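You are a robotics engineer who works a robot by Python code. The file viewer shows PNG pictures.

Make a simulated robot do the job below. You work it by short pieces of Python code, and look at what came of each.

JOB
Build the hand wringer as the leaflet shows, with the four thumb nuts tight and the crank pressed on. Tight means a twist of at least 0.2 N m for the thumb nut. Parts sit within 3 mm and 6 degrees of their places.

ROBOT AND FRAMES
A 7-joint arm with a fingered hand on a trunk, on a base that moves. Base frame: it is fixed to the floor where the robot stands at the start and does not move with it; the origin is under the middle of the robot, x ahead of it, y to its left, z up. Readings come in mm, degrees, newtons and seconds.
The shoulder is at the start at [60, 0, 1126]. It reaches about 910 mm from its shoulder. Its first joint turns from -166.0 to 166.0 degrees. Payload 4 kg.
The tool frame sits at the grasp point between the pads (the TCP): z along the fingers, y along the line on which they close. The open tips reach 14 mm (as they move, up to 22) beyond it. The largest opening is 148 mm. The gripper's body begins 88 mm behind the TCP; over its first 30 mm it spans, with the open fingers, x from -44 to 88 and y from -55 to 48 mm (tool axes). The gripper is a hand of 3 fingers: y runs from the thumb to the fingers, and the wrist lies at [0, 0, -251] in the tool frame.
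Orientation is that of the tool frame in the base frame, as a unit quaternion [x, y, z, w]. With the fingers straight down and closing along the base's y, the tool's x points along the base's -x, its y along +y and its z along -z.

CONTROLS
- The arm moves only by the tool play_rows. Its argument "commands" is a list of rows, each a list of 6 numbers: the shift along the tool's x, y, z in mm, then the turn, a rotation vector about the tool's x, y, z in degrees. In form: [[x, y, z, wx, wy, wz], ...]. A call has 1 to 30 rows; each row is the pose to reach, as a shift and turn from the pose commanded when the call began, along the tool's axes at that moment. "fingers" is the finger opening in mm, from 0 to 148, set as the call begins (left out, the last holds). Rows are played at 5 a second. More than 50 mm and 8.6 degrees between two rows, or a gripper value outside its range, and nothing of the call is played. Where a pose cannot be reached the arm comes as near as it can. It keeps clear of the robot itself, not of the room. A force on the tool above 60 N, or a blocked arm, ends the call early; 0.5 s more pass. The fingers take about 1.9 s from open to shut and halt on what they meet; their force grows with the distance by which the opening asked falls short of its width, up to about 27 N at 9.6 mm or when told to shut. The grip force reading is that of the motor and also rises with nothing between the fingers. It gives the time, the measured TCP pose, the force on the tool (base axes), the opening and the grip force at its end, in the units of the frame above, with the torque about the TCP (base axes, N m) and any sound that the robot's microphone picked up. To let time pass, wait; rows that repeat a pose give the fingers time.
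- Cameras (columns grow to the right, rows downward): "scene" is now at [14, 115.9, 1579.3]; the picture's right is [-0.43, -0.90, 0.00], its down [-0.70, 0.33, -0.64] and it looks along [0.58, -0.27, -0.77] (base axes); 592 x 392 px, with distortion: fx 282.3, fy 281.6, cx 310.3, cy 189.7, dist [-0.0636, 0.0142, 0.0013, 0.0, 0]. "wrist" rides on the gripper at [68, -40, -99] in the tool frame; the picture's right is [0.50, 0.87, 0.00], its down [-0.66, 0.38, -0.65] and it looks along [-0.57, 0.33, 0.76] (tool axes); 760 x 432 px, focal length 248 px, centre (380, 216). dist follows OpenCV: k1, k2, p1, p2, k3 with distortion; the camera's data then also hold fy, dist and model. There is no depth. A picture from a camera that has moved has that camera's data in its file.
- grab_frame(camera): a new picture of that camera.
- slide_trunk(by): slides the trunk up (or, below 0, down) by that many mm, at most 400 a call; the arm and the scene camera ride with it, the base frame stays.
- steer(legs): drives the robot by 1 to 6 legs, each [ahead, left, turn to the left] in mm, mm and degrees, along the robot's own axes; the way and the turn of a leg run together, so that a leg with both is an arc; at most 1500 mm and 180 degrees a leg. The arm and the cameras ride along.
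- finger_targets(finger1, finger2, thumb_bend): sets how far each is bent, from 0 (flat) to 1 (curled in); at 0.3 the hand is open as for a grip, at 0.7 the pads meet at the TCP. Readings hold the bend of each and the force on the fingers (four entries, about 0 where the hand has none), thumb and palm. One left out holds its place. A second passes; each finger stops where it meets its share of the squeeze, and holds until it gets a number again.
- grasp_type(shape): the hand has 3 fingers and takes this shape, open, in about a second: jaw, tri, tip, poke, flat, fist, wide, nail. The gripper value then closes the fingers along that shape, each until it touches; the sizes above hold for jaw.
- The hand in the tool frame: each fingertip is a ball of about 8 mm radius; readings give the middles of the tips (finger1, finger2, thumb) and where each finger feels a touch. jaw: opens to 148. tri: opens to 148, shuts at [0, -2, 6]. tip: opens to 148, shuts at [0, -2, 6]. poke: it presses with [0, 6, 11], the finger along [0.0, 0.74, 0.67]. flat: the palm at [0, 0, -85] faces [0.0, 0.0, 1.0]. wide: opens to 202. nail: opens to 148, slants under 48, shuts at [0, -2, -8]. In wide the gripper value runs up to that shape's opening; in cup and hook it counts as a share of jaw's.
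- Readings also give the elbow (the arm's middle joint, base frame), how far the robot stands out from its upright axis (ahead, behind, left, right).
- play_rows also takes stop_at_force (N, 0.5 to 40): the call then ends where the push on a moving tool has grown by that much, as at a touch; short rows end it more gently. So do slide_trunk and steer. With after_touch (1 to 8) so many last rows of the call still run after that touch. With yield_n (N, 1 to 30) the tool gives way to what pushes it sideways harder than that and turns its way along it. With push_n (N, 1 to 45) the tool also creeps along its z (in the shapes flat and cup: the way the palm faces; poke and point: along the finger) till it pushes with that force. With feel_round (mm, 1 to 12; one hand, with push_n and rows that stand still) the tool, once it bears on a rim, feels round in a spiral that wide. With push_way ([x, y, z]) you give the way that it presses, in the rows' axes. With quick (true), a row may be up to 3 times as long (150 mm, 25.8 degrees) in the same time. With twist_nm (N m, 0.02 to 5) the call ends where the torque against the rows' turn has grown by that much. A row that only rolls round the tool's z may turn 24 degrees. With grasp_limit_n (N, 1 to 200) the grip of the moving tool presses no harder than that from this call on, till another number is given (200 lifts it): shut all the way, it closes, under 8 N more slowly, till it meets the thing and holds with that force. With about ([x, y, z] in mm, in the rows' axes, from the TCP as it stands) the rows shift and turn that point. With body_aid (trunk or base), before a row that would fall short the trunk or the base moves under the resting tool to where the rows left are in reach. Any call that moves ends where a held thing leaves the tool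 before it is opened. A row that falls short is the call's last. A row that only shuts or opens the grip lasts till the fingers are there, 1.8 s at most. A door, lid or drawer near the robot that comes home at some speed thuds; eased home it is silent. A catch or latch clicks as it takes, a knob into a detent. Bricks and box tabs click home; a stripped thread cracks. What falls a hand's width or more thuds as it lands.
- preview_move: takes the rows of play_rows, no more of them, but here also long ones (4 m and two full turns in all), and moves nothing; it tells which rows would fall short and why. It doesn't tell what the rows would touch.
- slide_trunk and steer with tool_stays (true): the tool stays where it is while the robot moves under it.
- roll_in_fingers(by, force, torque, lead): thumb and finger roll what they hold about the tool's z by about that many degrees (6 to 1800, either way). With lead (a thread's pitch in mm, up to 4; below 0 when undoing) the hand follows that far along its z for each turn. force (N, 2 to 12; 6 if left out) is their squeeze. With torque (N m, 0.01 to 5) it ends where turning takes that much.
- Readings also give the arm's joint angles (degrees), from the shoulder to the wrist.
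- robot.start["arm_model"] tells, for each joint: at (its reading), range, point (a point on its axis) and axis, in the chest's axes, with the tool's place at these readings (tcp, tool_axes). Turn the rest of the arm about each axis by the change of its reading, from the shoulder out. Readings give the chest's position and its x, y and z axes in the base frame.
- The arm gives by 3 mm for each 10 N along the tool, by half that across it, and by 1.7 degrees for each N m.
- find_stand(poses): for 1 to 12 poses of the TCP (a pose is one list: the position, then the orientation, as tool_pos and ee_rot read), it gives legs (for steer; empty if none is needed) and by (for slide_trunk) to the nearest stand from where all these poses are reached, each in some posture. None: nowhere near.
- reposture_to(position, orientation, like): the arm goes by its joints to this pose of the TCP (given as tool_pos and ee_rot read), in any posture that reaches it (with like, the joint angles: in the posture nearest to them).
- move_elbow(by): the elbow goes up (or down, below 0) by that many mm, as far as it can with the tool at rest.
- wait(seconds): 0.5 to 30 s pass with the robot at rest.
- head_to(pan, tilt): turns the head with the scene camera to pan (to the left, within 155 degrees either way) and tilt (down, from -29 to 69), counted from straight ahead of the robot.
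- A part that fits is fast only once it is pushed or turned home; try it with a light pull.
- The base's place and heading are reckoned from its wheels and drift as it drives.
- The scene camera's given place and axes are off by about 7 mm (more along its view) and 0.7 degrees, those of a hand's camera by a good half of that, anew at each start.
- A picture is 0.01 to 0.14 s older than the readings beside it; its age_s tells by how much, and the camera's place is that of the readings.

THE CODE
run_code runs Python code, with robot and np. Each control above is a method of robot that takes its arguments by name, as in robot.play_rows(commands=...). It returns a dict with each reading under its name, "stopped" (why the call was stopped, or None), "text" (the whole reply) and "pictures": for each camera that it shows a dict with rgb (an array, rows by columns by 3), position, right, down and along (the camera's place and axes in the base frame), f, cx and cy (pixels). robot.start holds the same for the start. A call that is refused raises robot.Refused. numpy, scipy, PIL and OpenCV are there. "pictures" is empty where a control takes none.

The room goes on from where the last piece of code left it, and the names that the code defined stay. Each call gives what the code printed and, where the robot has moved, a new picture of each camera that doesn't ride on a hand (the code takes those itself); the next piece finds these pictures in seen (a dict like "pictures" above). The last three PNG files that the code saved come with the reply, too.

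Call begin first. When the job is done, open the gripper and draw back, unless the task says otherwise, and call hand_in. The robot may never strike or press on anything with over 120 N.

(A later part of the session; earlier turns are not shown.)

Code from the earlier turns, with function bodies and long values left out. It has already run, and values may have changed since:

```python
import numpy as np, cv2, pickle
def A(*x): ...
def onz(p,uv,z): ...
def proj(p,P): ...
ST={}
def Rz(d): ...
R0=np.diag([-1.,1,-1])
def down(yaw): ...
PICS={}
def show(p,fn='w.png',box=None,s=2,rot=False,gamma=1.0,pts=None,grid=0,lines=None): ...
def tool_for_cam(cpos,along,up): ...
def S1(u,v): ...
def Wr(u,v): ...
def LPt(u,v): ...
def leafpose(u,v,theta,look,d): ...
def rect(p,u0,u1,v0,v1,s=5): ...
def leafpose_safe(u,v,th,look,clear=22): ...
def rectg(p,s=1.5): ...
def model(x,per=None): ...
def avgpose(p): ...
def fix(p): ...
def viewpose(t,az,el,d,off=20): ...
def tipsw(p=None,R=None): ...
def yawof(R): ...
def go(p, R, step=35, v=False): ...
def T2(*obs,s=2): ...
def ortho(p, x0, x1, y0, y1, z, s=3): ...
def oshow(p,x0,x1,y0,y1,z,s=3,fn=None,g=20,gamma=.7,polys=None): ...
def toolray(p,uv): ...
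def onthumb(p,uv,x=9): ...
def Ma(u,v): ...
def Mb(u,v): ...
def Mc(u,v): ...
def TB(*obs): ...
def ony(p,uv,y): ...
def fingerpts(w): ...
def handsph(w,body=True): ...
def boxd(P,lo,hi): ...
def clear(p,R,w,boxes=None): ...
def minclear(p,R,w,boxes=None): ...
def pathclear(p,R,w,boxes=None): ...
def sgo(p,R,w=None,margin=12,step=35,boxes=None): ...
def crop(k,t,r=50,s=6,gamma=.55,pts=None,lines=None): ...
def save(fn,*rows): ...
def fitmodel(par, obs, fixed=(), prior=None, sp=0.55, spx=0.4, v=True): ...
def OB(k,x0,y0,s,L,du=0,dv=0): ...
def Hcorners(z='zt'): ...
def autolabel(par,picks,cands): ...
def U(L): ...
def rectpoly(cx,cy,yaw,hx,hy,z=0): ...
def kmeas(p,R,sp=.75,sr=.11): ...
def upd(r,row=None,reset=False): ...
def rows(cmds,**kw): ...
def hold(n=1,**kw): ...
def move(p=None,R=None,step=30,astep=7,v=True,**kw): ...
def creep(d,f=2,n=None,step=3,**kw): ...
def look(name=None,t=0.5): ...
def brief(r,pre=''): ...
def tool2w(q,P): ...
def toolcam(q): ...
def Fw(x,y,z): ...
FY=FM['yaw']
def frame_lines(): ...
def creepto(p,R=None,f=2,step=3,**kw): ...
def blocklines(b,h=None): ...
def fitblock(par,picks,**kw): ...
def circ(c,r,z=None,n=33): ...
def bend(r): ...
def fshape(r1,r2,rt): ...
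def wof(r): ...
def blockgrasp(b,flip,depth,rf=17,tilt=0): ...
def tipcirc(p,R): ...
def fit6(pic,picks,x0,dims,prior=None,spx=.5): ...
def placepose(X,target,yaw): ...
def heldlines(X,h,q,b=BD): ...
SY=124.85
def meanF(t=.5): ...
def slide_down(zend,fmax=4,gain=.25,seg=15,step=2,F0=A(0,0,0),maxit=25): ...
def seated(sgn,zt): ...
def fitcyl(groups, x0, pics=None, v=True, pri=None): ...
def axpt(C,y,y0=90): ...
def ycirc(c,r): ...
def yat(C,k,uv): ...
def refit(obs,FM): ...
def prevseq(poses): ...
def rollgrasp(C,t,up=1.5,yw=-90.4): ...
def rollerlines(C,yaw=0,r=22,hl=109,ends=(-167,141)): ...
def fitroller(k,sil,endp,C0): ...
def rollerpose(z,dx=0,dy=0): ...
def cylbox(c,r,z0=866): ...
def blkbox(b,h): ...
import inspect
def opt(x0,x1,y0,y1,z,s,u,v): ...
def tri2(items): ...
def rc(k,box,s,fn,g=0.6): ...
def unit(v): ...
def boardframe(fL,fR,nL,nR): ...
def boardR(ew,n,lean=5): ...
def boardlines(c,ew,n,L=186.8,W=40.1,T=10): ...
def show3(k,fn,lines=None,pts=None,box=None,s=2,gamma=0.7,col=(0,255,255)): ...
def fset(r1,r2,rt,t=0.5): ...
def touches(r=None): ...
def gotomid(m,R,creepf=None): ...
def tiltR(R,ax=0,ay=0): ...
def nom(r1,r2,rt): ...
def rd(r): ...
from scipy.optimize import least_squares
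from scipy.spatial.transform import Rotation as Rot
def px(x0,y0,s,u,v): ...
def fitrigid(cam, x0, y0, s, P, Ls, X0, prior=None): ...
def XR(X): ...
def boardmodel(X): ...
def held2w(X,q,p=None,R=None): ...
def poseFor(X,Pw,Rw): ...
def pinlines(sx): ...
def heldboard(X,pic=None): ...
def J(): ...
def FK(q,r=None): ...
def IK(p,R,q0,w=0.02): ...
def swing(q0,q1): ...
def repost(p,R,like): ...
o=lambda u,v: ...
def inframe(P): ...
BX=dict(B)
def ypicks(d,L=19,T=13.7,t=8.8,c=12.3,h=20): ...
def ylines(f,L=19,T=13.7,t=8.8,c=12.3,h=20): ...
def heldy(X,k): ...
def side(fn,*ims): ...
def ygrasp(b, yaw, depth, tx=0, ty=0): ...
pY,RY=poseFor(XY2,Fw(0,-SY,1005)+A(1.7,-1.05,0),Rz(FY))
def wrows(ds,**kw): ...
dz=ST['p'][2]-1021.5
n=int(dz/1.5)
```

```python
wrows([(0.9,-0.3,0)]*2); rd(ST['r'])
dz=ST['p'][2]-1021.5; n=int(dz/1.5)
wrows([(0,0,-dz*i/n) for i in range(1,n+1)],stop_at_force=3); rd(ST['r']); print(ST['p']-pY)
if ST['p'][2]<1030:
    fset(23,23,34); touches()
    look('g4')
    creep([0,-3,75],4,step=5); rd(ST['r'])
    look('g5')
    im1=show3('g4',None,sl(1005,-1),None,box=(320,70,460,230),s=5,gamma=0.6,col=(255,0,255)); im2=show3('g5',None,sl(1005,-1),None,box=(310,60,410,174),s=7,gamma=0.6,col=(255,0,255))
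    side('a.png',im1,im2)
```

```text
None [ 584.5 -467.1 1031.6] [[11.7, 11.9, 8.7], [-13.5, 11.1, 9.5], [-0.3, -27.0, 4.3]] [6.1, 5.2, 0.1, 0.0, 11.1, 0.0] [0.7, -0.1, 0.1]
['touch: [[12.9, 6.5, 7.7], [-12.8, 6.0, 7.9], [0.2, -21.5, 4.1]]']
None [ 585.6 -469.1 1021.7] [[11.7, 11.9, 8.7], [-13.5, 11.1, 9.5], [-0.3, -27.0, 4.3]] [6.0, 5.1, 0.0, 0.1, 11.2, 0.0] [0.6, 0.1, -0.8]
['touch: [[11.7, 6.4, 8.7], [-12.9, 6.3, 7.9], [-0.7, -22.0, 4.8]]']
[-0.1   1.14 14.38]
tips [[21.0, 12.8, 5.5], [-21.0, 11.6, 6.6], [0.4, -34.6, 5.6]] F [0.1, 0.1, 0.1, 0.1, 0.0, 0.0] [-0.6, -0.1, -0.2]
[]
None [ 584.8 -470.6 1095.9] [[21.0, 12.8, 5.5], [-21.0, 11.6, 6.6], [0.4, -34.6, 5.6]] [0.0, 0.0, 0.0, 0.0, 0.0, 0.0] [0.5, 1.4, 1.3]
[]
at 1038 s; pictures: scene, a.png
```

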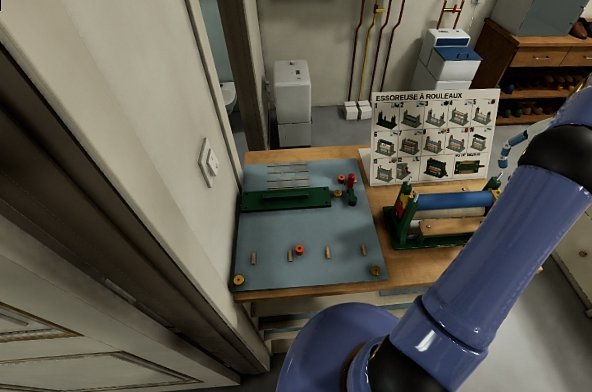

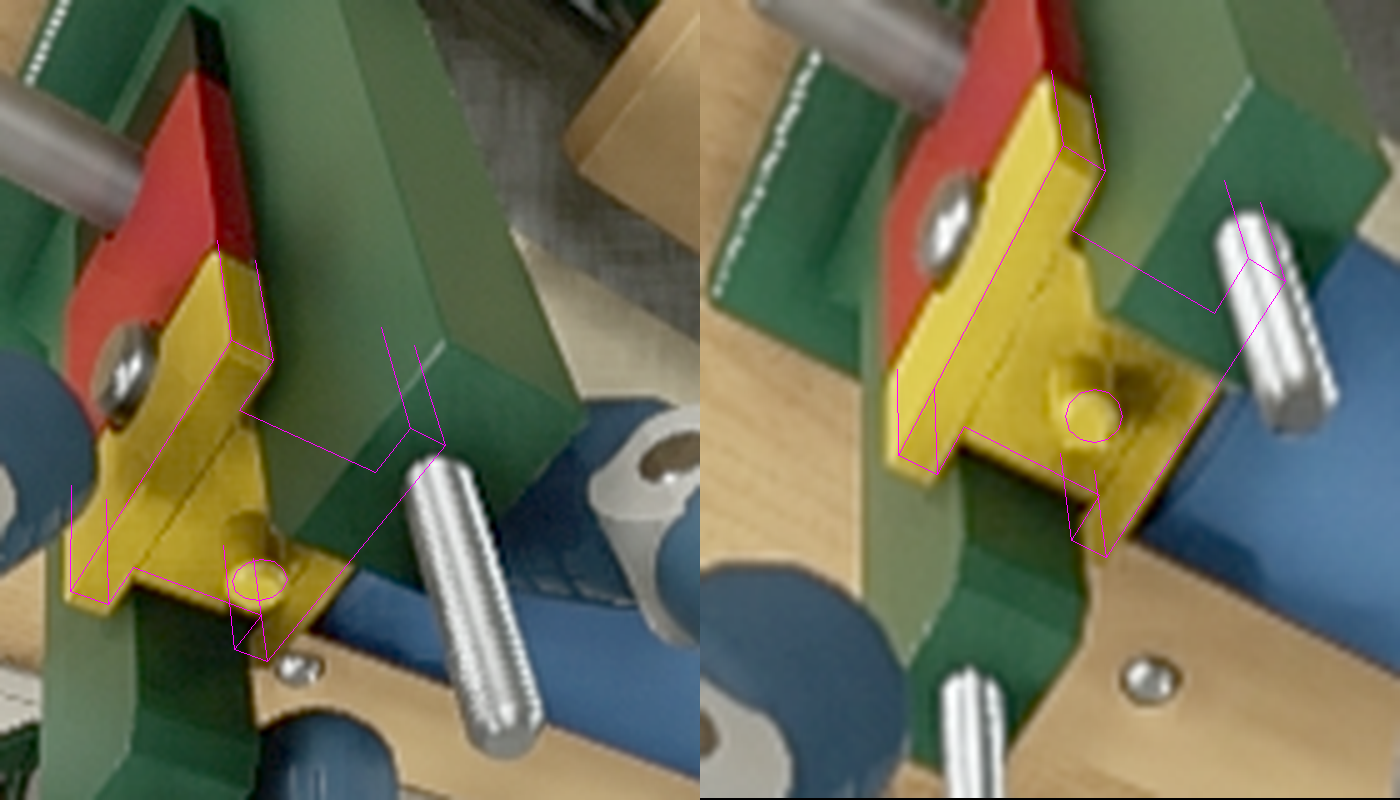

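```python
def on(k,x0,y0,s,u,v,z): 
    uv=px(x0,y0,s,u,v); return onz(PICS[k],uv[0],uv[1],z)
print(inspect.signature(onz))
try: print(on('g4',320,70,5,259,590,1014.3),on('g5',310,60,7,389,421,1014.3),Fw(0,-SY,1014))
except Exception as e: print(e)
move(A(600,-330,1118),down(-1),step=30,v=False)
move(A(610,-100,1100),down(-1),step=35,v=False); J()
OR1=A(534.7,66.5,889.5)
def bgrasp(c,yaw,depth=7,gap=1.5):
    R=down(yaw); return A(c[0],c[1],c[2]+1-depth)-R@A(0,-12.1-gap,6),R
pg,Rg=bgrasp(OR1,-1)
move(A(560,70,1000),Rg,step=30,v=False)
fset(10,10,39,1.2)
move(pg+A(0,0,40),Rg,step=25,v=False); J(); look('y1')
def cyl3(c,R=11.5,h=22,rh=4,Rm=np.eye(3)):
    ts=np.linspace(0,2*np.pi,33)
    return [[c+Rm@A(r_*np.cos(t),r_*np.sin(t),z) for t in ts] for r_,z in ((R,0),(rh,0),(R,-h))]
show3('y1','a.png',cyl3(OR1),None,box=(310,90,450,230),s=7,col=(0,255,255))
```

```text
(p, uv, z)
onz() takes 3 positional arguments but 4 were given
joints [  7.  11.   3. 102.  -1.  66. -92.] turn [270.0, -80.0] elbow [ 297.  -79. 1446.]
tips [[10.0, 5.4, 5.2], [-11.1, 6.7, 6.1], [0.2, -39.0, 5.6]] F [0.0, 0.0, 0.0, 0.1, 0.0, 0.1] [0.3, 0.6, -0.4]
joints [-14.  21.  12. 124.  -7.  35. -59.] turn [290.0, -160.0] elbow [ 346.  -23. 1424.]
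at 1047 s; pictures: scene, a.png
```

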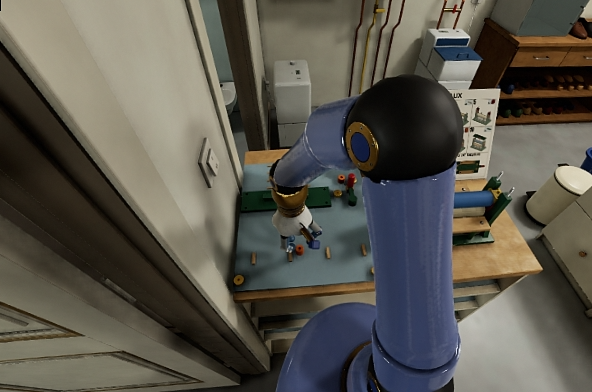

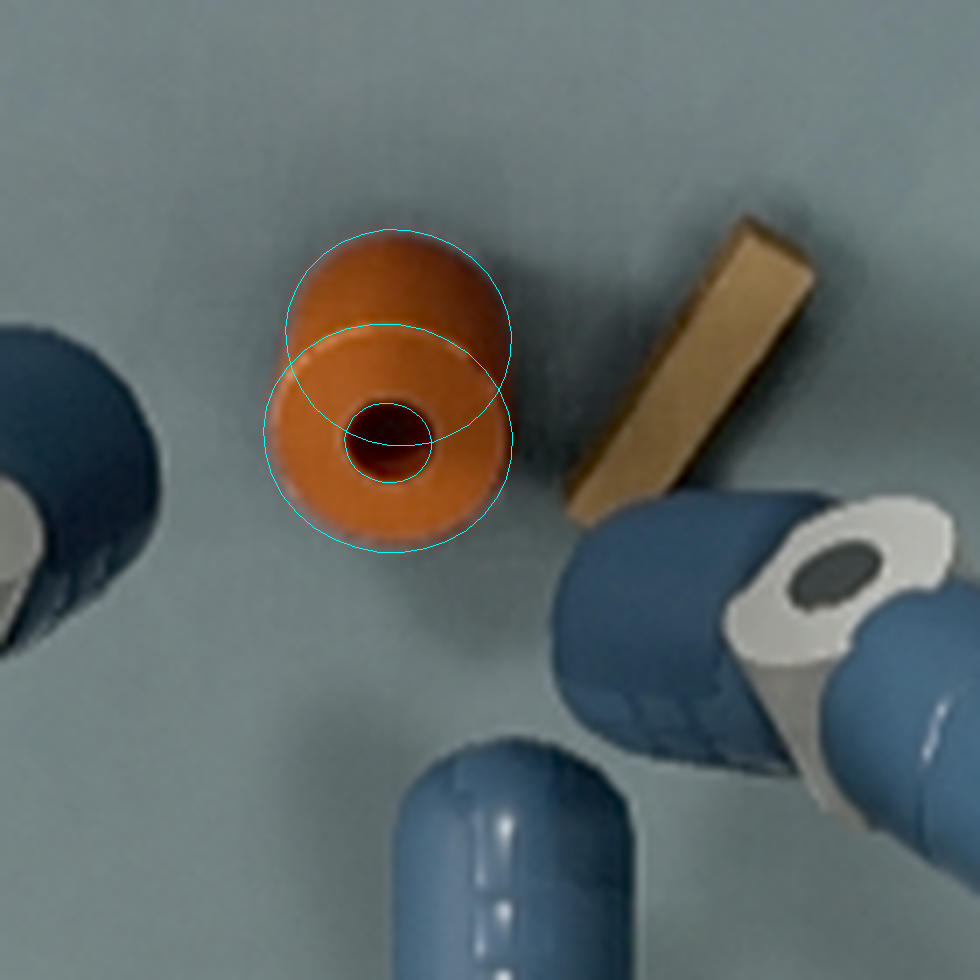

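```python
def on(k,x0,y0,s,u,v,z): return onz(PICS[k],px(x0,y0,s,u,v),z)
PINR=(on('g4',320,70,5,259,590,1014.3)+on('g5',310,60,7,389,421,1014.3))/2; print(on('g4',320,70,5,259,590,1014.3),on('g5',310,60,7,389,421,1014.3),Fw(0,-SY,1014))
pg,Rg=bgrasp(OR1+A(-0.2,0.2,0),-1,gap=-0.6)
move(pg+A(0,0,22),Rg,step=10,v=False)
creepto(pg,Rg,2.5,2); rd(ST['r']); assert not ST['r']['stopped']
r=robot.finger_targets(thumb_bend=bend(29)); upd(r); rd(r)
r=robot.finger_targets(thumb_bend=bend(21)); upd(r); rd(r)
r=robot.wait(seconds=0.7); upd(r); rd(r)
move(ST['p']+A(0,0,10),Rg,step=4,v=False); rd(ST['r'])
move(ST['p']+A(30,-20,70),Rg,step=15,v=False); rd(ST['r'])
look('g2'); show3('g2','a.png',None,None,box=(320,110,440,230),s=9,gamma=0.6)
```

```text
[ 586.64 -473.32 1014.3 ] [ 585.86 -474.34 1014.3 ] [ 584.85 -474.33 1014.  ]
None [534.8  77.4 889.5] [[10.0, 5.4, 5.2], [-11.1, 6.7, 6.1], [0.2, -39.0, 5.6]] [0.0, 0.1, 0.0, 0.1, 0.0, 0.1] [0.0, -0.9, -0.3]
[]
None [534.8  77.3 889.7] [[10.0, 5.4, 5.2], [-11.1, 6.7, 6.1], [0.7, -30.0, 5.8]] [0.0, 0.0, 0.0, 0.1, 0.0, 0.1] [-0.4, 0.7, -0.7]
[]
None [535.   77.5 889.9] [[12.4, 6.9, 6.6], [-11.4, 7.3, 6.9], [0.9, -20.7, 5.3]] [5.1, 5.5, 0.0, 0.0, 11.1, 0.0] [1.5, 0.0, 1.3]
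['touch: [[8.3, 2.6, 5.2], [-5.7, 2.9, 6.1], [0.8, -15.4, 6.4]]']
None [534.9  77.4 889.9] [[12.4, 6.9, 6.6], [-11.4, 7.3, 6.9], [0.9, -20.7, 5.3]] [5.0, 5.4, 0.1, 0.0, 11.2, 0.0] [0.7, 0.4, 0.6]
['touch: [[8.5, 3.0, 5.6], [-6.3, 2.9, 6.8], [1.0, -15.7, 5.3]]']
None [535.2  76.7 899.4] [[12.4, 6.9, 6.6], [-11.4, 7.3, 6.9], [0.9, -20.7, 5.3]] [5.2, 5.1, 0.0, 0.0, 11.4, 0.0] [0.6, 0.2, -0.2]
['touch: [[8.0, 3.2, 5.7], [-5.7, 3.4, 6.6], [1.1, -15.5, 6.3]]']
None [565.   57.3 970.1] [[12.4, 6.9, 6.6], [-11.4, 7.3, 6.9], [0.9, -20.7, 5.3]] [5.3, 5.1, 0.0, 0.1, 11.2, 0.1] [0.2, 0.4, -0.6]
['touch: [[7.9, 2.9, 5.8], [-5.7, 2.9, 6.2], [0.4, -16.3, 6.4]]']
at 1057 s; pictures: scene, a.png
```

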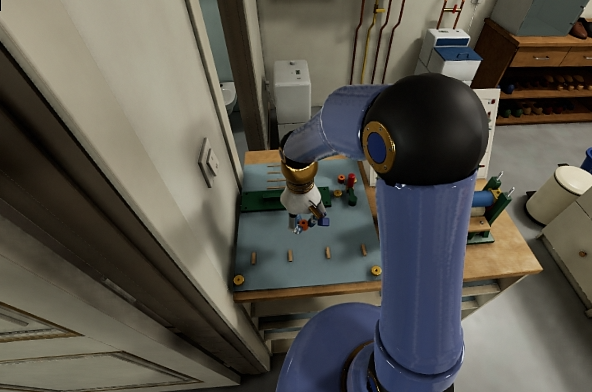

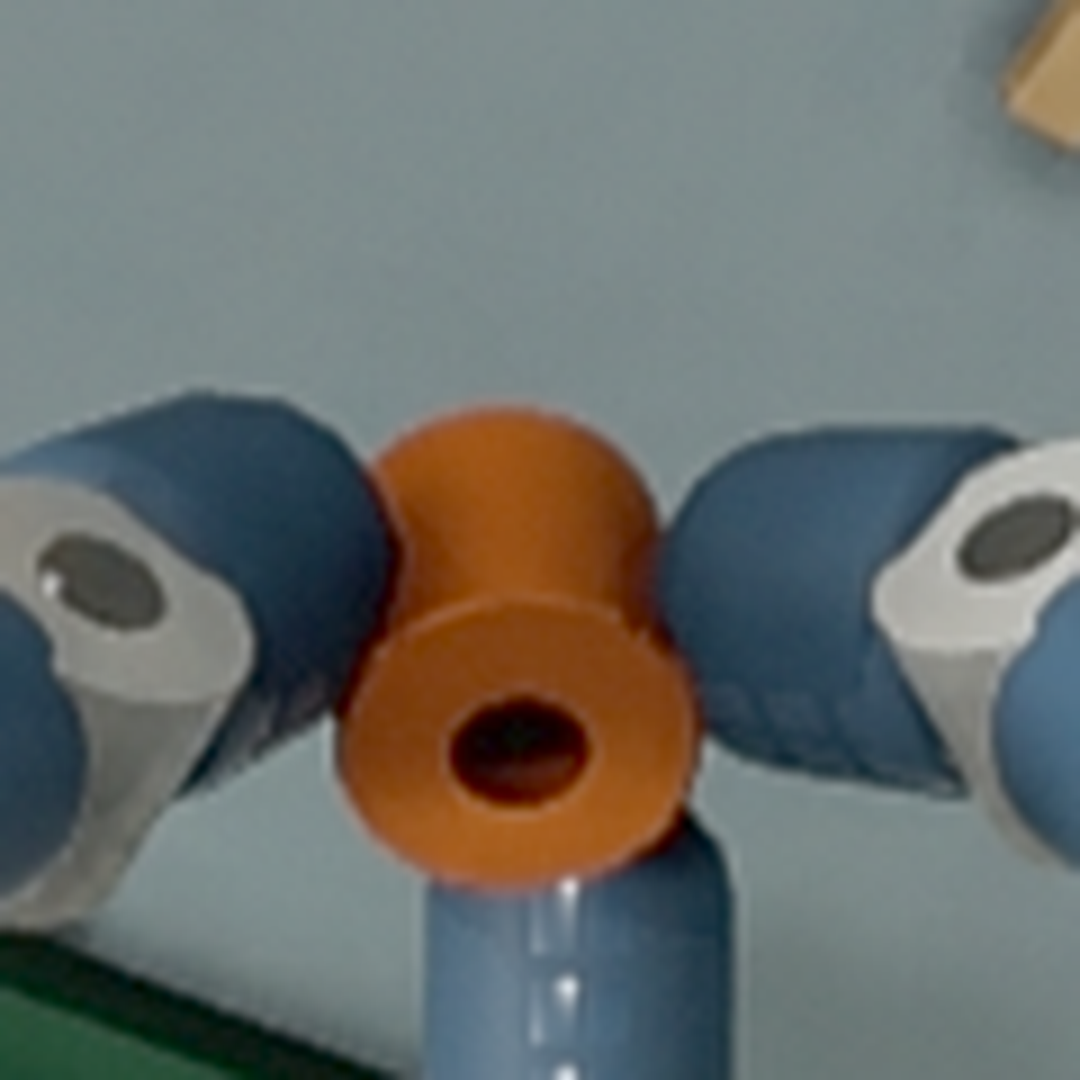

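```python
move(A(590,57,900),Rg,step=15,v=False)
creepto(A(590,57,887),Rg,2.5,1.5); rd(ST['r'])
r=robot.finger_targets(thumb_bend=bend(40)); upd(r); rd(r)
wrows([(0,3,0),(0,6,0),(0,8,0)]); rd(ST['r'])
fset(3,3,40); touches()
look('g1'); show3('g1','a.png',None,None,box=(320,110,440,230),s=7,gamma=0.6)
```

```text
stopped in row 9: the force on the tool changed by as much as was asked; the commanded pose now lies on the row's line, as far along as the tool got [590.5  56.9 888.9] [[12.4, 6.9, 6.6], [-11.4, 7.3, 6.9], [0.9, -20.7, 5.3]] [5.5, 5.4, 0.1, 0.1, 11.6, 0.0] [0.2, -0.1, 1.3]
['touch: [[9.0, 3.5, 6.5], [-5.7, 3.4, 5.6], [0.9, -16.4, 6.1]]']
None [590.6  56.9 888.4] [[10.4, 5.6, 5.6], [-10.4, 5.2, 6.3], [0.4, -40.5, 4.9]] [0.1, 0.0, 0.0, 0.0, 0.0, 0.0] [0.6, -0.2, 0.1]
[]
None [589.6  64.2 889.9] [[10.4, 5.6, 5.6], [-10.4, 5.2, 6.3], [0.0, -40.4, 6.7]] [0.0, 0.0, 0.1, 0.1, 0.0, 0.0] [0.2, -0.5, 0.4]
[]
tips [[7.3, 2.9, 5.6], [-6.2, 2.9, 4.6], [0.0, -40.4, 6.7]] F [0.0, 0.0, 0.1, 0.0, 0.0, 0.0] [0.0, 0.6, -0.3]
[]
at 1064 s; pictures: scene, a.png
```

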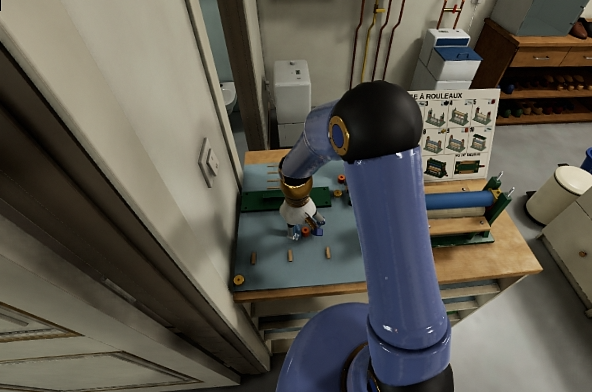

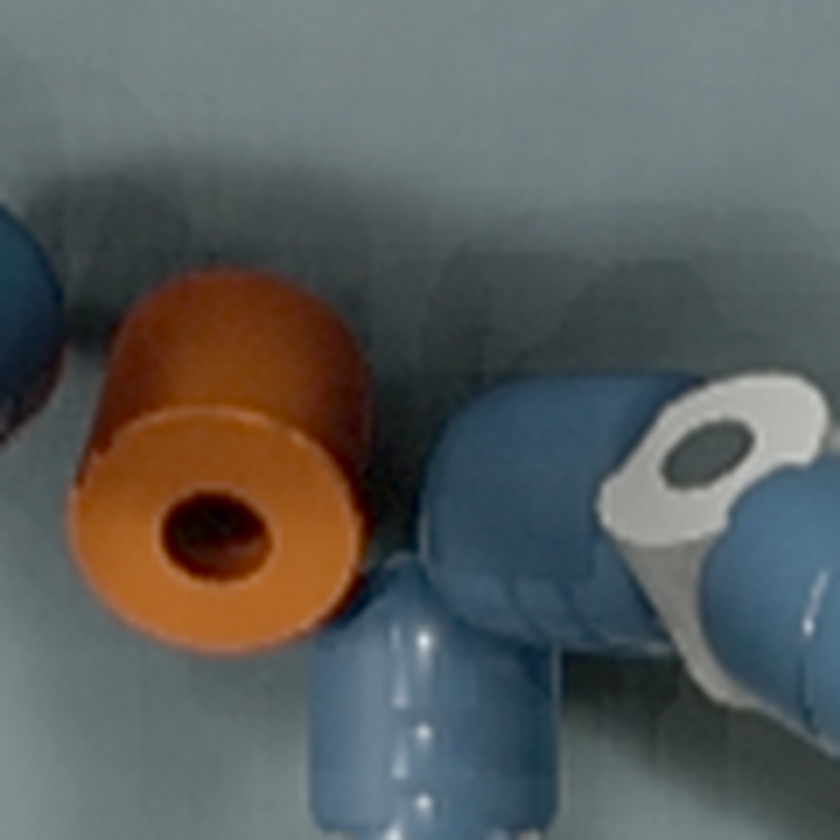

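```python
c=on('g1',320,110,7,217,535,889.5); print(c, ST['R'].T@(c-ST['p']))
r=robot.finger_targets(thumb_bend=bend(34)); upd(r); rd(r)
r=robot.finger_targets(thumb_bend=bend(25.5)); upd(r); rd(r)
r=robot.wait(seconds=0.7); upd(r); rd(r)
move(ST['p']+A(0,0,10),Rg,step=4,v=False); rd(ST['r'])
move(ST['p']+A(10,-20,70),Rg,step=15,v=False); rd(ST['r'])
look('g2'); show3('g2','a.png',None,None,box=(320,110,440,230),s=9,gamma=0.6)
```

```text
[591.28  46.26 889.5 ] [ -1.85 -18.84  -0.19]
None [589.7  64.2 890. ] [[7.3, 2.9, 5.6], [-6.2, 2.9, 4.6], [0.4, -36.0, 6.2]] [0.0, 0.0, 0.0, 0.1, 0.1, 0.0] [0.5, -1.0, 0.2]
[]
None [589.7  64.2 889.9] [[8.7, 4.0, 4.7], [-4.9, 4.4, 4.7], [0.4, -26.5, 5.2]] [0.0, 10.7, 0.1, 0.1, 9.4, 0.1] [0.0, -0.4, 0.3]
['touch: [-, [-3.3, -0.7, 3.9], [0.1, -21.7, 4.6]]']
None [589.7  64.2 889.9] [[8.4, 3.5, 5.1], [-4.9, 3.7, 4.7], [0.2, -27.4, 5.4]] [0.0, 11.1, 0.0, 0.0, 9.4, 0.0] [0.4, 0.3, 0.1]
['touch: [-, [-4.4, -0.2, 4.3], [0.5, -21.8, 4.8]]']
None [591.   64.4 900.3] [[8.4, 3.5, 5.1], [-4.9, 3.7, 4.7], [0.2, -27.4, 5.4]] [0.0, 11.1, 0.1, 0.1, 9.5, 0.0] [0.1, 0.1, -0.2]
['touch: [-, [-3.6, 0.1, 3.3], [0.0, -21.0, 4.6]]']
None [599.5  43.7 970.7] [[8.4, 3.5, 5.1], [-4.9, 3.7, 4.7], [0.2, -27.4, 5.4]] [0.1, 11.1, 0.0, 0.0, 9.4, 0.0] [0.0, 0.3, 0.4]
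['touch: [-, [-3.2, -1.1, 4.5], [-0.3, -22.0, 5.3]]']
at 1070 s; pictures: scene, a.png
```

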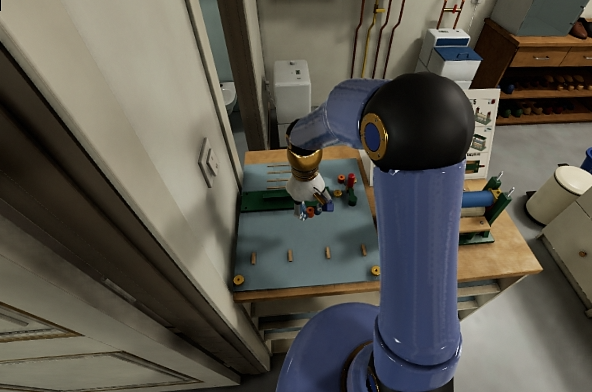

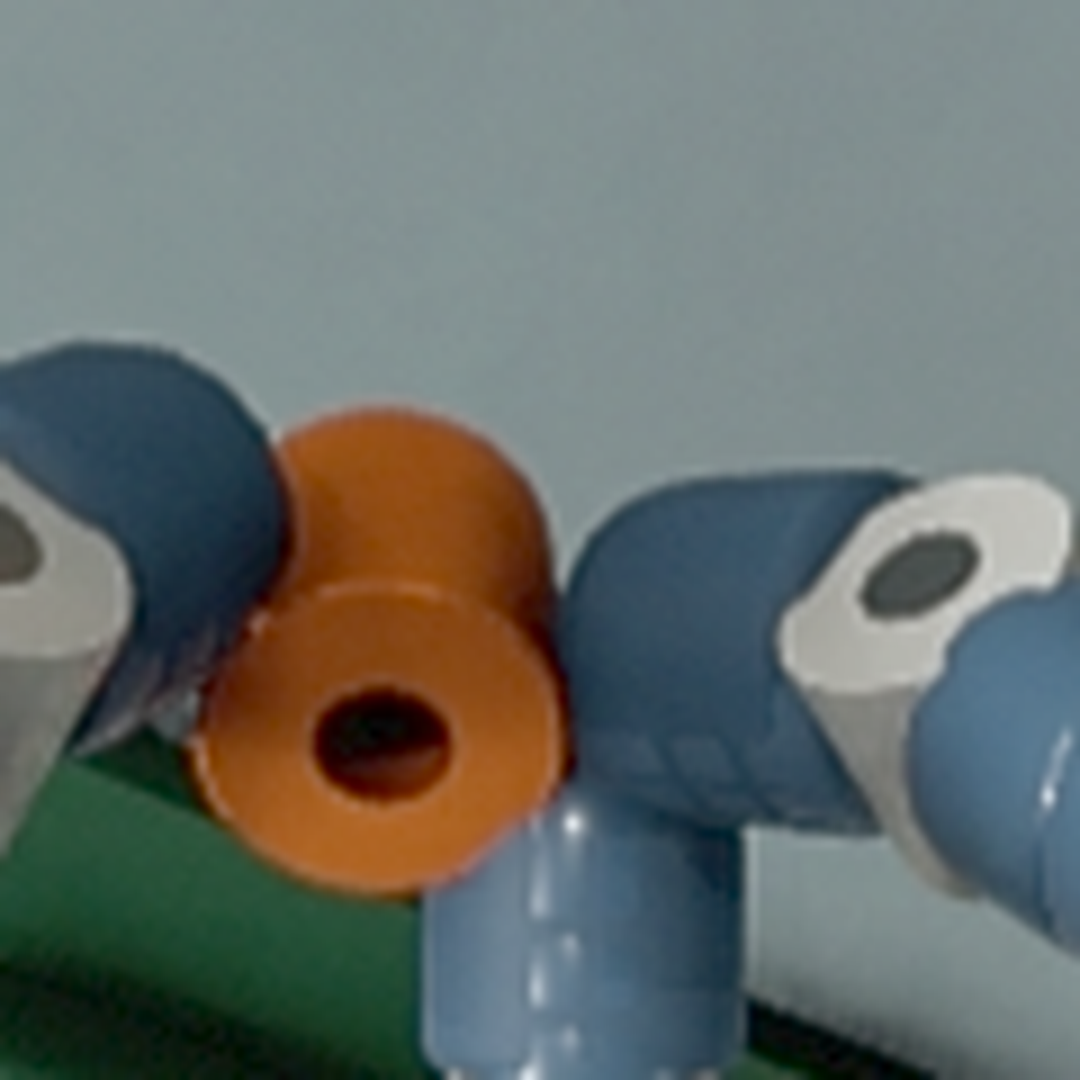

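```python
def fitcirc(cam,x0,y0,s,groups,X0,prior=None,v=True):
    # groups: [(radius,z,[(u,v)...])]; X=(x,y,z,rx,ry)
    ts=np.linspace(0,2*np.pi,181)
    def res(X):
        R=Rot.from_rotvec(np.radians([X[3],X[4],0])).as_matrix(); o=[]
        for r_,z,pts in groups:
            C=np.array([proj(cam,X[:3]+R@A(r_*np.cos(t),r_*np.sin(t),z)) for t in ts]); m=C[:-1].mean(0)
            for uv in pts:
                q=px(x0,y0,s,*uv); i=np.argmin(np.linalg.norm(C[:-1]-q,axis=1)); d=unit(C[i+1]-C[i-1 if i else -2]); n=A(d[1],-d[0]); 
                if n@(C[i]-m)<0: n=-n
                o.append(n@(q-C[i]))
        if prior is not None: o+=list((X-X0)*prior)
        return np.array(o)
    so=least_squares(res,np.array(X0,float),diff_step=None,x_scale=1.0,jac='3-point')
    if v: print('X',so.x,'\nres',so.fun,'\nsd',np.sqrt(np.diag(np.linalg.inv(so.jac.T@so.jac)))*0.3)
    return np.r_[so.x,0]
cam=toolcam(PICS['g2'])
G=[(11,0,[(380,583),(193,745),(385,893),(567,745),(250,632),(510,625),(250,850)]),(4.2,0,[(313,742),(453,742),(383,686),(383,802)]),(11,-22,[(385,406),(300,428),(480,437),(540,520)])]
XO=fitcirc(cam,320,110,9,G,A(2,-11.3,0,0,0),prior=A(0,0,0.5,0,0))
show3(cam,'a.png',cyl3(XO[:3],11,22,4.2,XR(XO)),None,box=(320,110,440,230),s=7,gamma=0.6)
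```

```text
X [  2.74 -11.66  -0.12  -2.42  -3.3 ] 
res [ 0.05  0.24 -0.02 -0.14 -0.33  0.1   0.2  -0.16 -0.09  0.04 -0.26  0.18 -0.31  0.12 -0.06  0.   -0.   -0.06 -0.   -0.  ] 
sd [0.25 0.12 0.39 0.47 0.4 ]
at 1070 s; pictures: a.png
```

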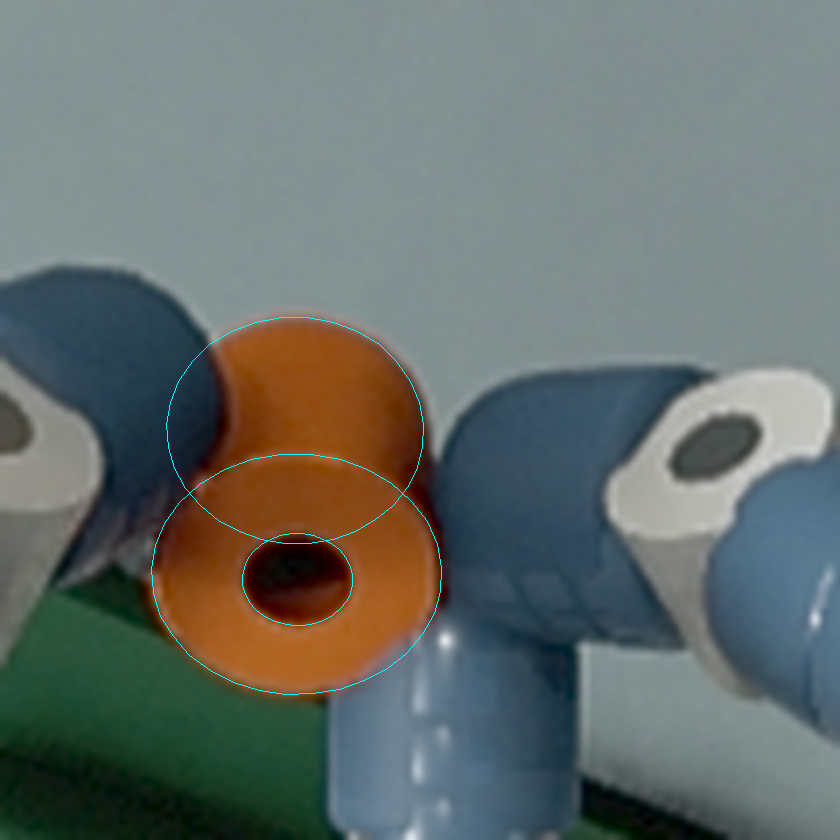

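```python
pin=A(586.1,-474.1,1027)
pO,RO=poseFor(XO,pin,Rz(FY-11)); print(pO,RO[:,2])
move(A(620,-100,1105),down(-10),step=30,v=False)
move(A(610,-330,1118),RO,step=30,v=False)
move(pO+A(0,0,90),RO,step=25,v=False); J()
move(pO+A(0,0,45),RO,step=12,v=False); print(ST['p']-pO,ST['mp']-pO)
creepto(pO+A(0,0,28),RO,3,3); print(ST['p']-pO,ST['mp']-pO); rd(ST['r'])
look('g3')
def heldcyl(X,k,R=11,h=22,rh=4.2):
    p=PICS[k]; c=held2w(X,(0,0,0),p['ap'],p['aR']); return cyl3(c,R,h,rh,p['aR']@R0.T@XR(X))
pinl=lambda c:[[A(c[0]+3.5*np.cos(t),c[1]+3.5*np.sin(t),z) for t in np.linspace(0,6.283,17)] for z in (1005,1013.5)]
show3('g3','a.png',heldcyl(XO,'g3')+pinl(pin)+frame_lines()[:8],None,box=(320,80,460,240),s=7,gamma=0.6)
```

```text
[ 585.87 -462.15 1027.77] [-0.05  0.05 -1.  ]
joints [  43.   41.   -6.   54.    4.   89. -126.] turn [320.0, -50.0] elbow [ 377. -238. 1356.]
[ 0.37 -0.38 43.87] [ 0.93 -0.95 42.13]
[-0.11 -0.05 28.28] [-0.37 -0.15 28.93]
None [ 585.5 -462.3 1056.7] [[8.4, 3.5, 5.1], [-4.9, 3.7, 4.7], [0.2, -27.4, 5.4]] [0.0, 11.3, 0.1, 0.1, 9.7, 0.0] [-0.7, 1.0, 0.0]
['touch: [-, [-3.0, -0.1, 3.8], [0.1, -22.6, 5.1]]']
at 1079 s; pictures: scene, a.png
```

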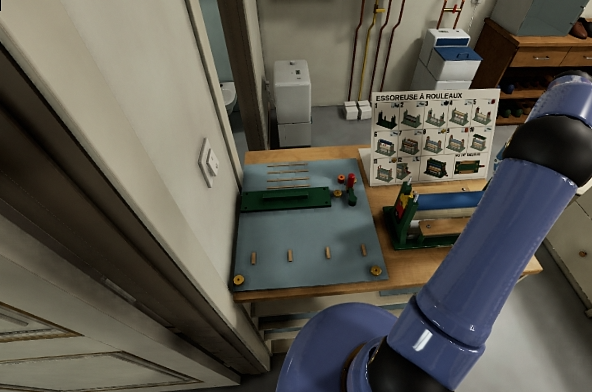

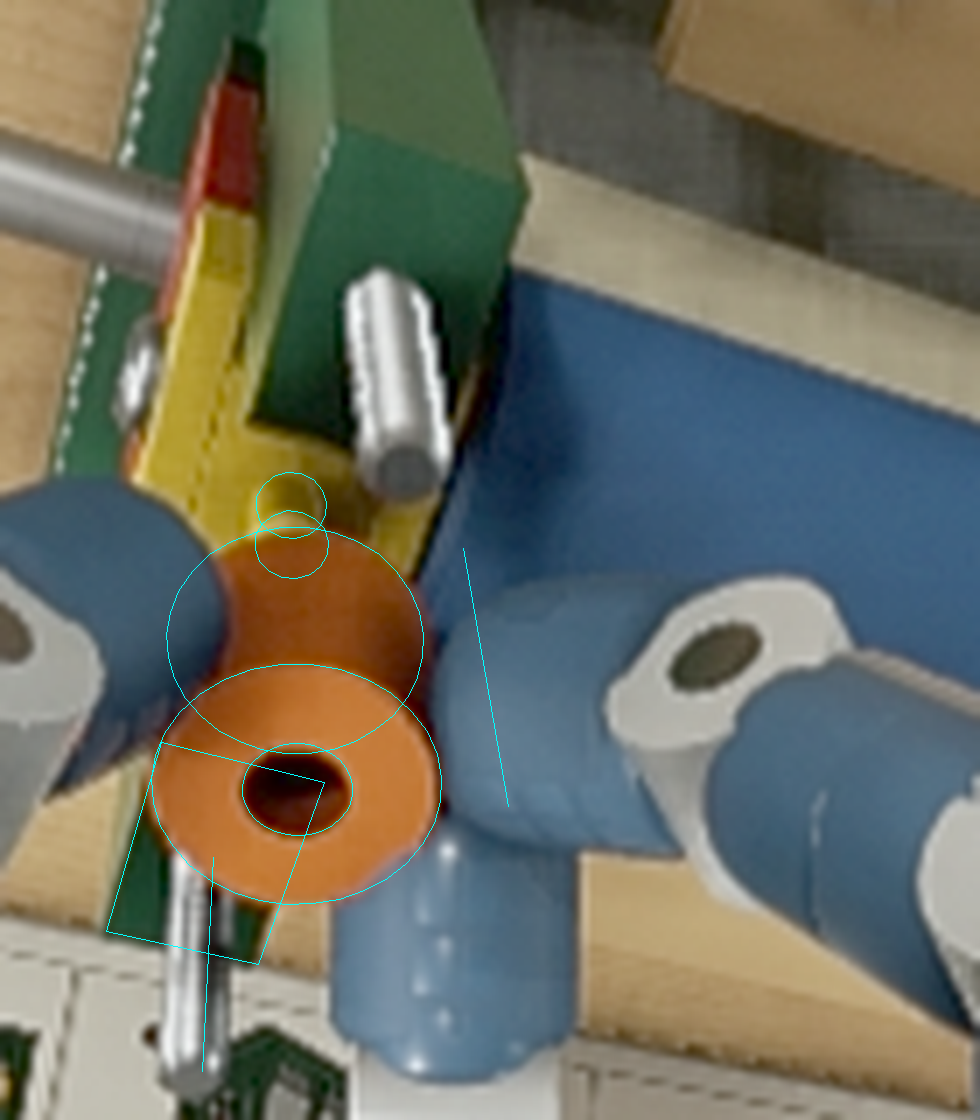

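```python
pO=pO+A(0.2,-0.4,0)
creepto(pO+A(0,0,14),RO,2.5,2); rd(ST['r']); print(ST['p']-pO,ST['mp']-pO)
if not ST['r']['stopped']:
    creepto(pO+A(0,0,-3),RO,2.5,1.5); rd(ST['r']); print(ST['p']-pO,ST['mp']-pO)
look('g4'); show3('g4','a.png',None,None,box=(320,80,460,240),s=6,gamma=0.6)
```

```text
None [ 586.9 -463.2 1041.5] [[8.4, 3.5, 5.1], [-4.9, 3.7, 4.7], [0.2, -27.4, 5.4]] [0.0, 11.3, 0.0, 0.0, 9.5, 0.0] [-0.2, 0.2, 0.5]
['touch: [-, [-3.5, -0.2, 4.5], [0.6, -21.6, 5.4]]']
[ 0.18 -0.14 13.94] [ 0.83 -0.65 13.73]
stopped in row 12: the force on the tool changed by as much as was asked; the commanded pose now lies on the row's line, as far along as the tool got [ 586.4 -462.2 1027.5] [[8.4, 3.5, 5.1], [-4.9, 3.7, 4.7], [0.2, -27.4, 5.4]] [0.0, 12.2, 0.0, 0.0, 10.1, 0.0] [-1.0, 0.4, 1.5]
['touch: [-, [-3.1, 0.9, 4.3], [-0.1, -21.6, 4.7]]']
[ 0.33  0.35 -0.27] [ 0.33  0.35 -0.27]
at 1084 s; pictures: scene, a.png
```

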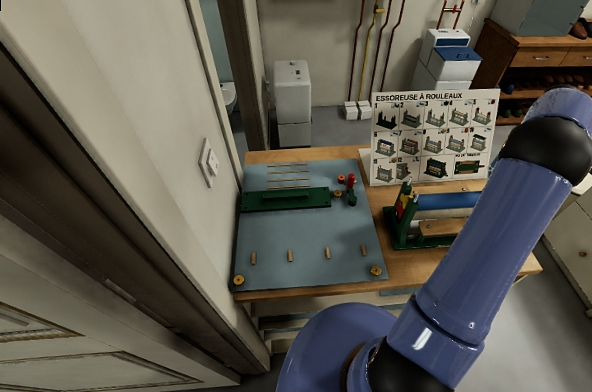

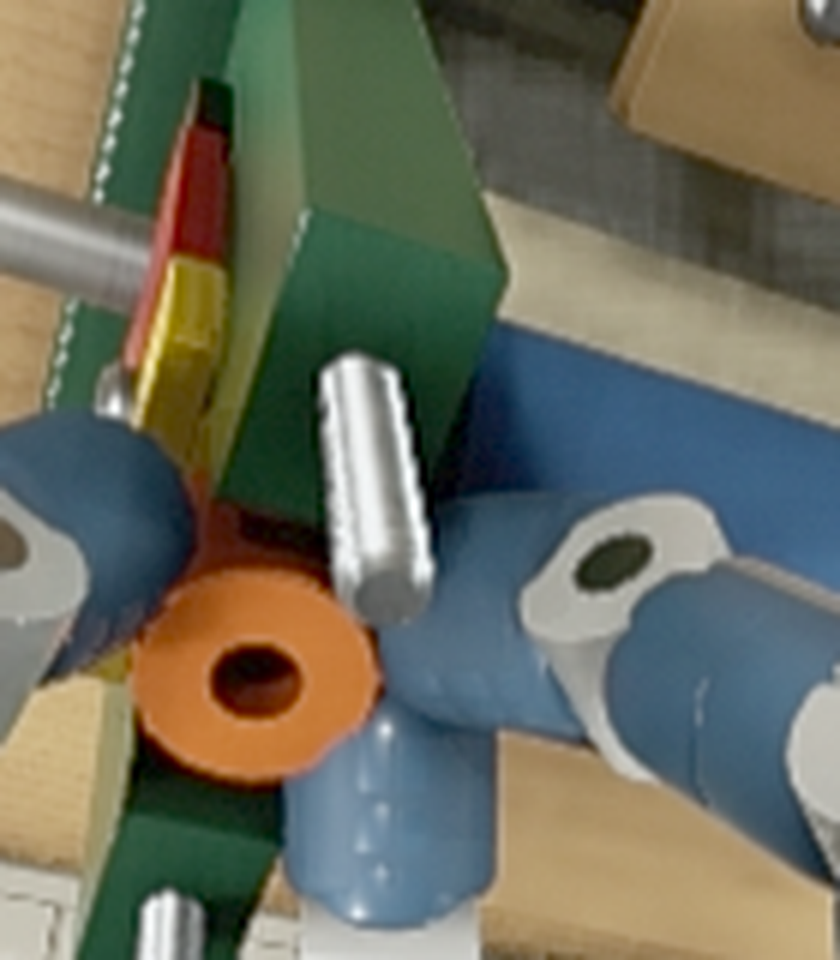

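```python
def release_buf():
    r=robot.finger_targets(finger1=bend(7),finger2=bend(7),thumb_bend=bend(40)); upd(r); rd(r)
    wrows([(0,0,0.5)]); rows([[0,2,0,0,0,0],[0,4.5,0,0,0,0],[0,4.5,0,0,0,0]]); rd(ST['r'])
    creep([0,0,70],3,step=4); rd(ST['r'])
release_buf()
look('g5'); show3('g5','a.png',cyl3(pin,11,22,4.2),None,box=(310,60,440,200),s=7,gamma=0.6)
```

```text
None [ 586.8 -464.3 1026.5] [[7.6, 4.5, 6.4], [-7.7, 4.3, 5.9], [-0.7, -41.6, 6.8]] [0.0, 0.0, 0.0, 0.0, 0.1, 0.1] [0.8, 0.0, 0.1]
[]
None [ 587.9 -457.6 1026.5] [[7.6, 4.5, 6.4], [-7.7, 4.3, 5.9], [-0.2, -40.9, 6.0]] [0.1, 0.0, 0.1, 0.1, 0.1, 0.0] [0.4, 0.1, 0.8]
[]
None [ 586.7 -458.7 1097.7] [[7.6, 4.5, 6.4], [-7.7, 4.3, 5.9], [-0.2, -40.9, 6.0]] [0.1, 0.1, 0.0, 0.0, 0.0, 0.0] [0.7, 0.6, 0.4]
[]
at 1091 s; pictures: scene, a.png
```

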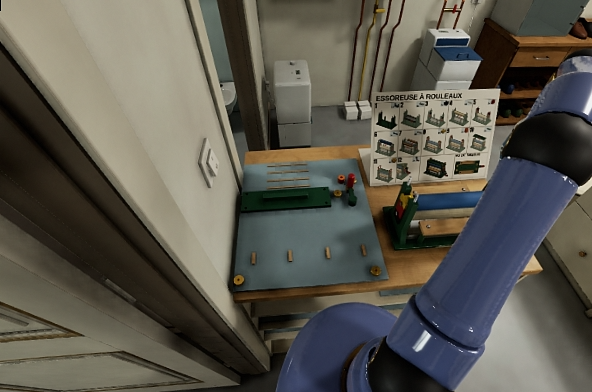

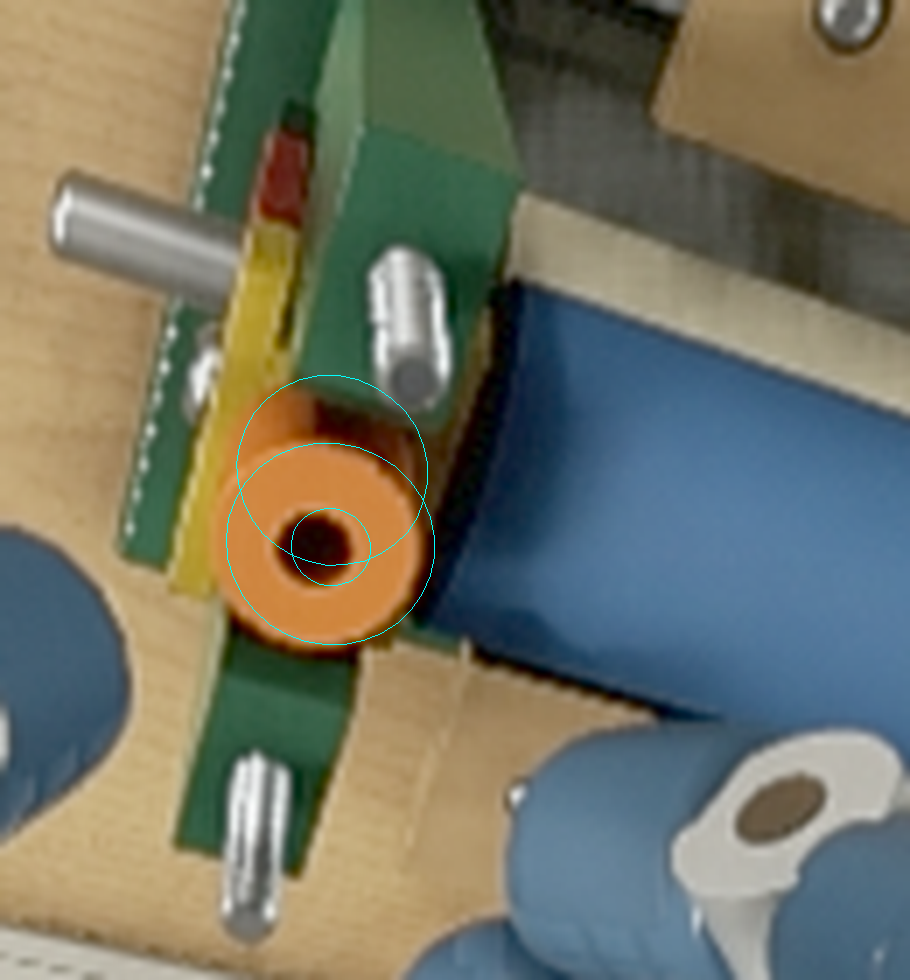

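```python
move(A(600,-400,1120),down(-20),step=25,v=False)
move(A(660,-150,1110),down(-80),step=35,v=False)
fset(3,3,41,0.6)
OR2=A(784.1,-90,889.3)
pg,Rg=bgrasp(OR2,-115,gap=5)
bb={k:v for k,v in BX.items() if k not in('y2','table','or2')}
print(pg,[clear(pg+A(0,0,h),Rg,60,bb) for h in (0,)])
move(pg+A(0,0,110),Rg,step=30,v=False); J(); look('y0')
move(pg+A(0,0,72),Rg,step=20,v=False); J(); look('y1')
side('a.png',show3('y1',None,cyl3(OR2,11,22,4.2),tipsw()-A(0,0,72),box=(280,60,460,240),s=5))
for h in (0,20,40,60): 
    T=[pg+A(0,0,h)+Rg@A(0,-r_,z) for r_,z,_ in fingerpts(66)]; print(h,[round(float(np.linalg.norm((t-A(744,-109,0))[:2])),1) for t in T])
```

```text
tips [[6.3, 1.7, 3.4], [-6.4, 2.8, 5.2], [-0.2, -40.9, 6.0]] F [0.0, 0.1, 0.1, 0.1, 0.1, 0.0] [0.3, 0.4, -0.6]
[799.6  -97.23 889.3 ] [{'wall': 243.4, 'trimN': 414.7, 'trimF': 230.5, 'switch': 274.4, 'leaflet': 13.4, 'leafback': 39.1, 'frameL': 132.0, 'frameR': 326.1, 'handle': 10.7, 'nut3': 6.8}]
joints [ -4.  51. -14.  56.  11.  74.  17.] turn [170.0, -210.0] elbow [ 483.  -57. 1308.]
joints [ -3.  54. -13.  59.  12.  69.  16.] turn [170.0, -210.0] elbow [ 486.  -60. 1295.]
0 [34.5, 38.2, 34.3, 34.5]
20 [34.5, 38.2, 34.3, 34.5]
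40 [34.5, 38.2, 34.3, 34.5]
60 [34.5, 38.2, 34.3, 34.5]
at 1099 s; pictures: scene, a.png
```

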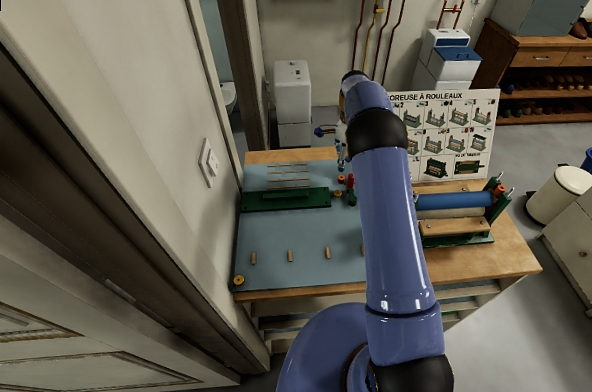

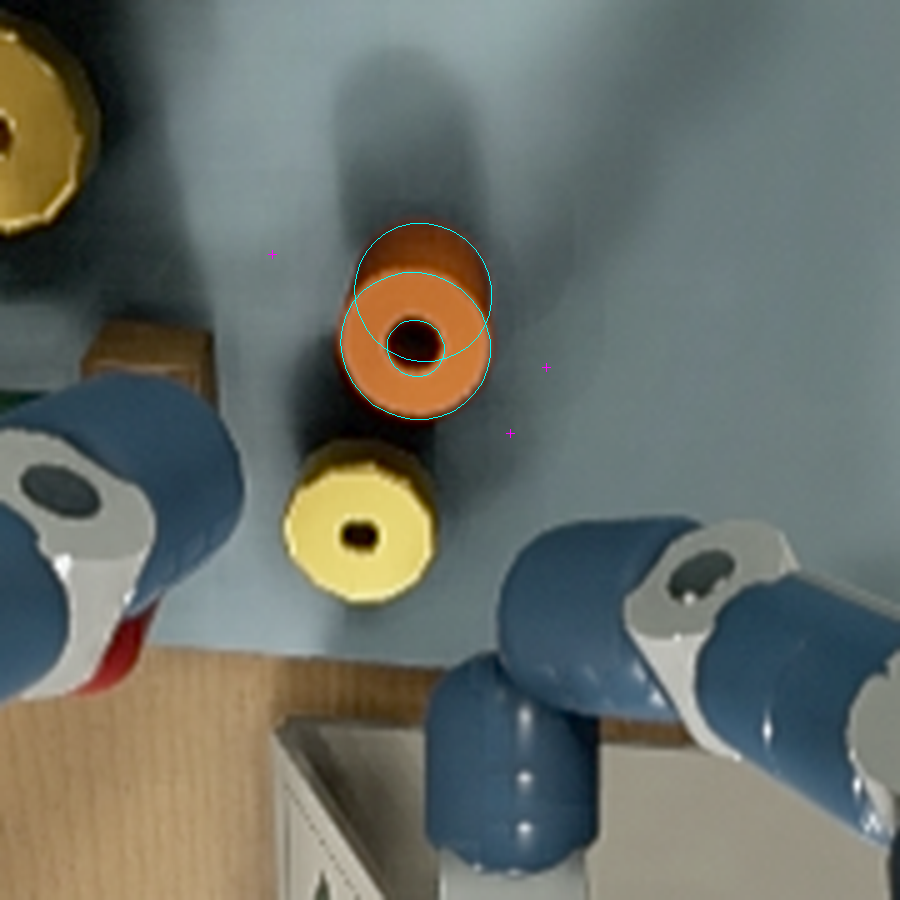

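```python
pg=pg+A(-0.2,0.2,0)
creepto(pg+A(0,0,25),Rg,3,4); assert not ST['r']['stopped']
creepto(pg,Rg,2.5,2); rd(ST['r']); assert not ST['r']['stopped']
r=robot.finger_targets(thumb_bend=bend(34)); upd(r); rd(r)
r=robot.finger_targets(thumb_bend=bend(25.5)); upd(r); rd(r)
r=robot.wait(seconds=0.7); upd(r); rd(r)
move(ST['p']+A(0,0,10),Rg,step=4,v=False); rd(ST['r'])
move(ST['p']+A(0,0,75),Rg,step=15,v=False); rd(ST['r'])
move(A(720,-40,1010),Rg,step=25,v=False); rd(ST['r'])
look('g2'); show3('g2','a.png',None,None,box=(320,110,440,230),s=9,gamma=0.6)
```

```text
None [798.5 -97.9 889.5] [[6.3, 1.7, 3.4], [-6.4, 2.8, 5.2], [-0.2, -40.9, 6.0]] [0.0, 0.0, 0.0, 0.1, 0.0, 0.0] [0.0, 0.0, -0.2]
[]
None [798.6 -97.9 889.8] [[6.3, 1.7, 3.4], [-6.4, 2.8, 5.2], [0.5, -35.1, 5.6]] [0.0, 0.1, 0.1, 0.0, 0.1, 0.0] [0.5, -0.4, 0.5]
[]
None [798.7 -97.9 889.8] [[5.0, 4.8, 3.4], [-8.2, 4.6, 5.1], [-1.0, -26.8, 5.2]] [10.5, 0.0, 0.0, 0.0, 9.6, 0.1] [0.6, 0.2, 0.1]
['touch: [[3.1, 0.8, 3.8], -, [1.0, -21.1, 5.4]]']
None [798.6 -97.9 889.7] [[4.6, 2.4, 3.2], [-7.1, 4.4, 5.4], [0.3, -28.2, 5.2]] [11.2, 0.0, 0.0, 0.0, 9.9, 0.1] [-0.2, 0.3, -0.5]
['touch: [[3.2, -1.2, 3.6], -, [0.6, -22.9, 4.7]]']
None [800.4 -96.  899.9] [[4.6, 2.4, 3.2], [-7.1, 4.4, 5.4], [0.3, -28.2, 5.2]] [11.2, 0.1, 0.1, 0.0, 9.9, 0.0] [0.9, -0.3, -0.1]
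['touch: [[3.1, -1.6, 3.5], -, [0.4, -23.3, 4.9]]']
None [800.1 -98.7 975.6] [[4.6, 2.4, 3.2], [-7.1, 4.4, 5.4], [0.3, -28.2, 5.2]] [11.3, 0.0, 0.0, 0.0, 10.0, 0.1] [-0.2, 0.4, 0.4]
['touch: [[2.5, -1.0, 3.3], -, [0.6, -22.8, 6.1]]']
None [ 722.4  -39.9 1009.9] [[4.6, 2.4, 3.2], [-7.1, 4.4, 5.4], [0.0, -28.1, 4.7]] [11.3, 0.0, 0.0, 0.1, 9.8, 0.0] [0.5, -0.6, 0.4]
['touch: [[3.1, -1.2, 4.4], -, [1.0, -23.3, 5.8]]']
at 1112 s; pictures: scene, a.png
```

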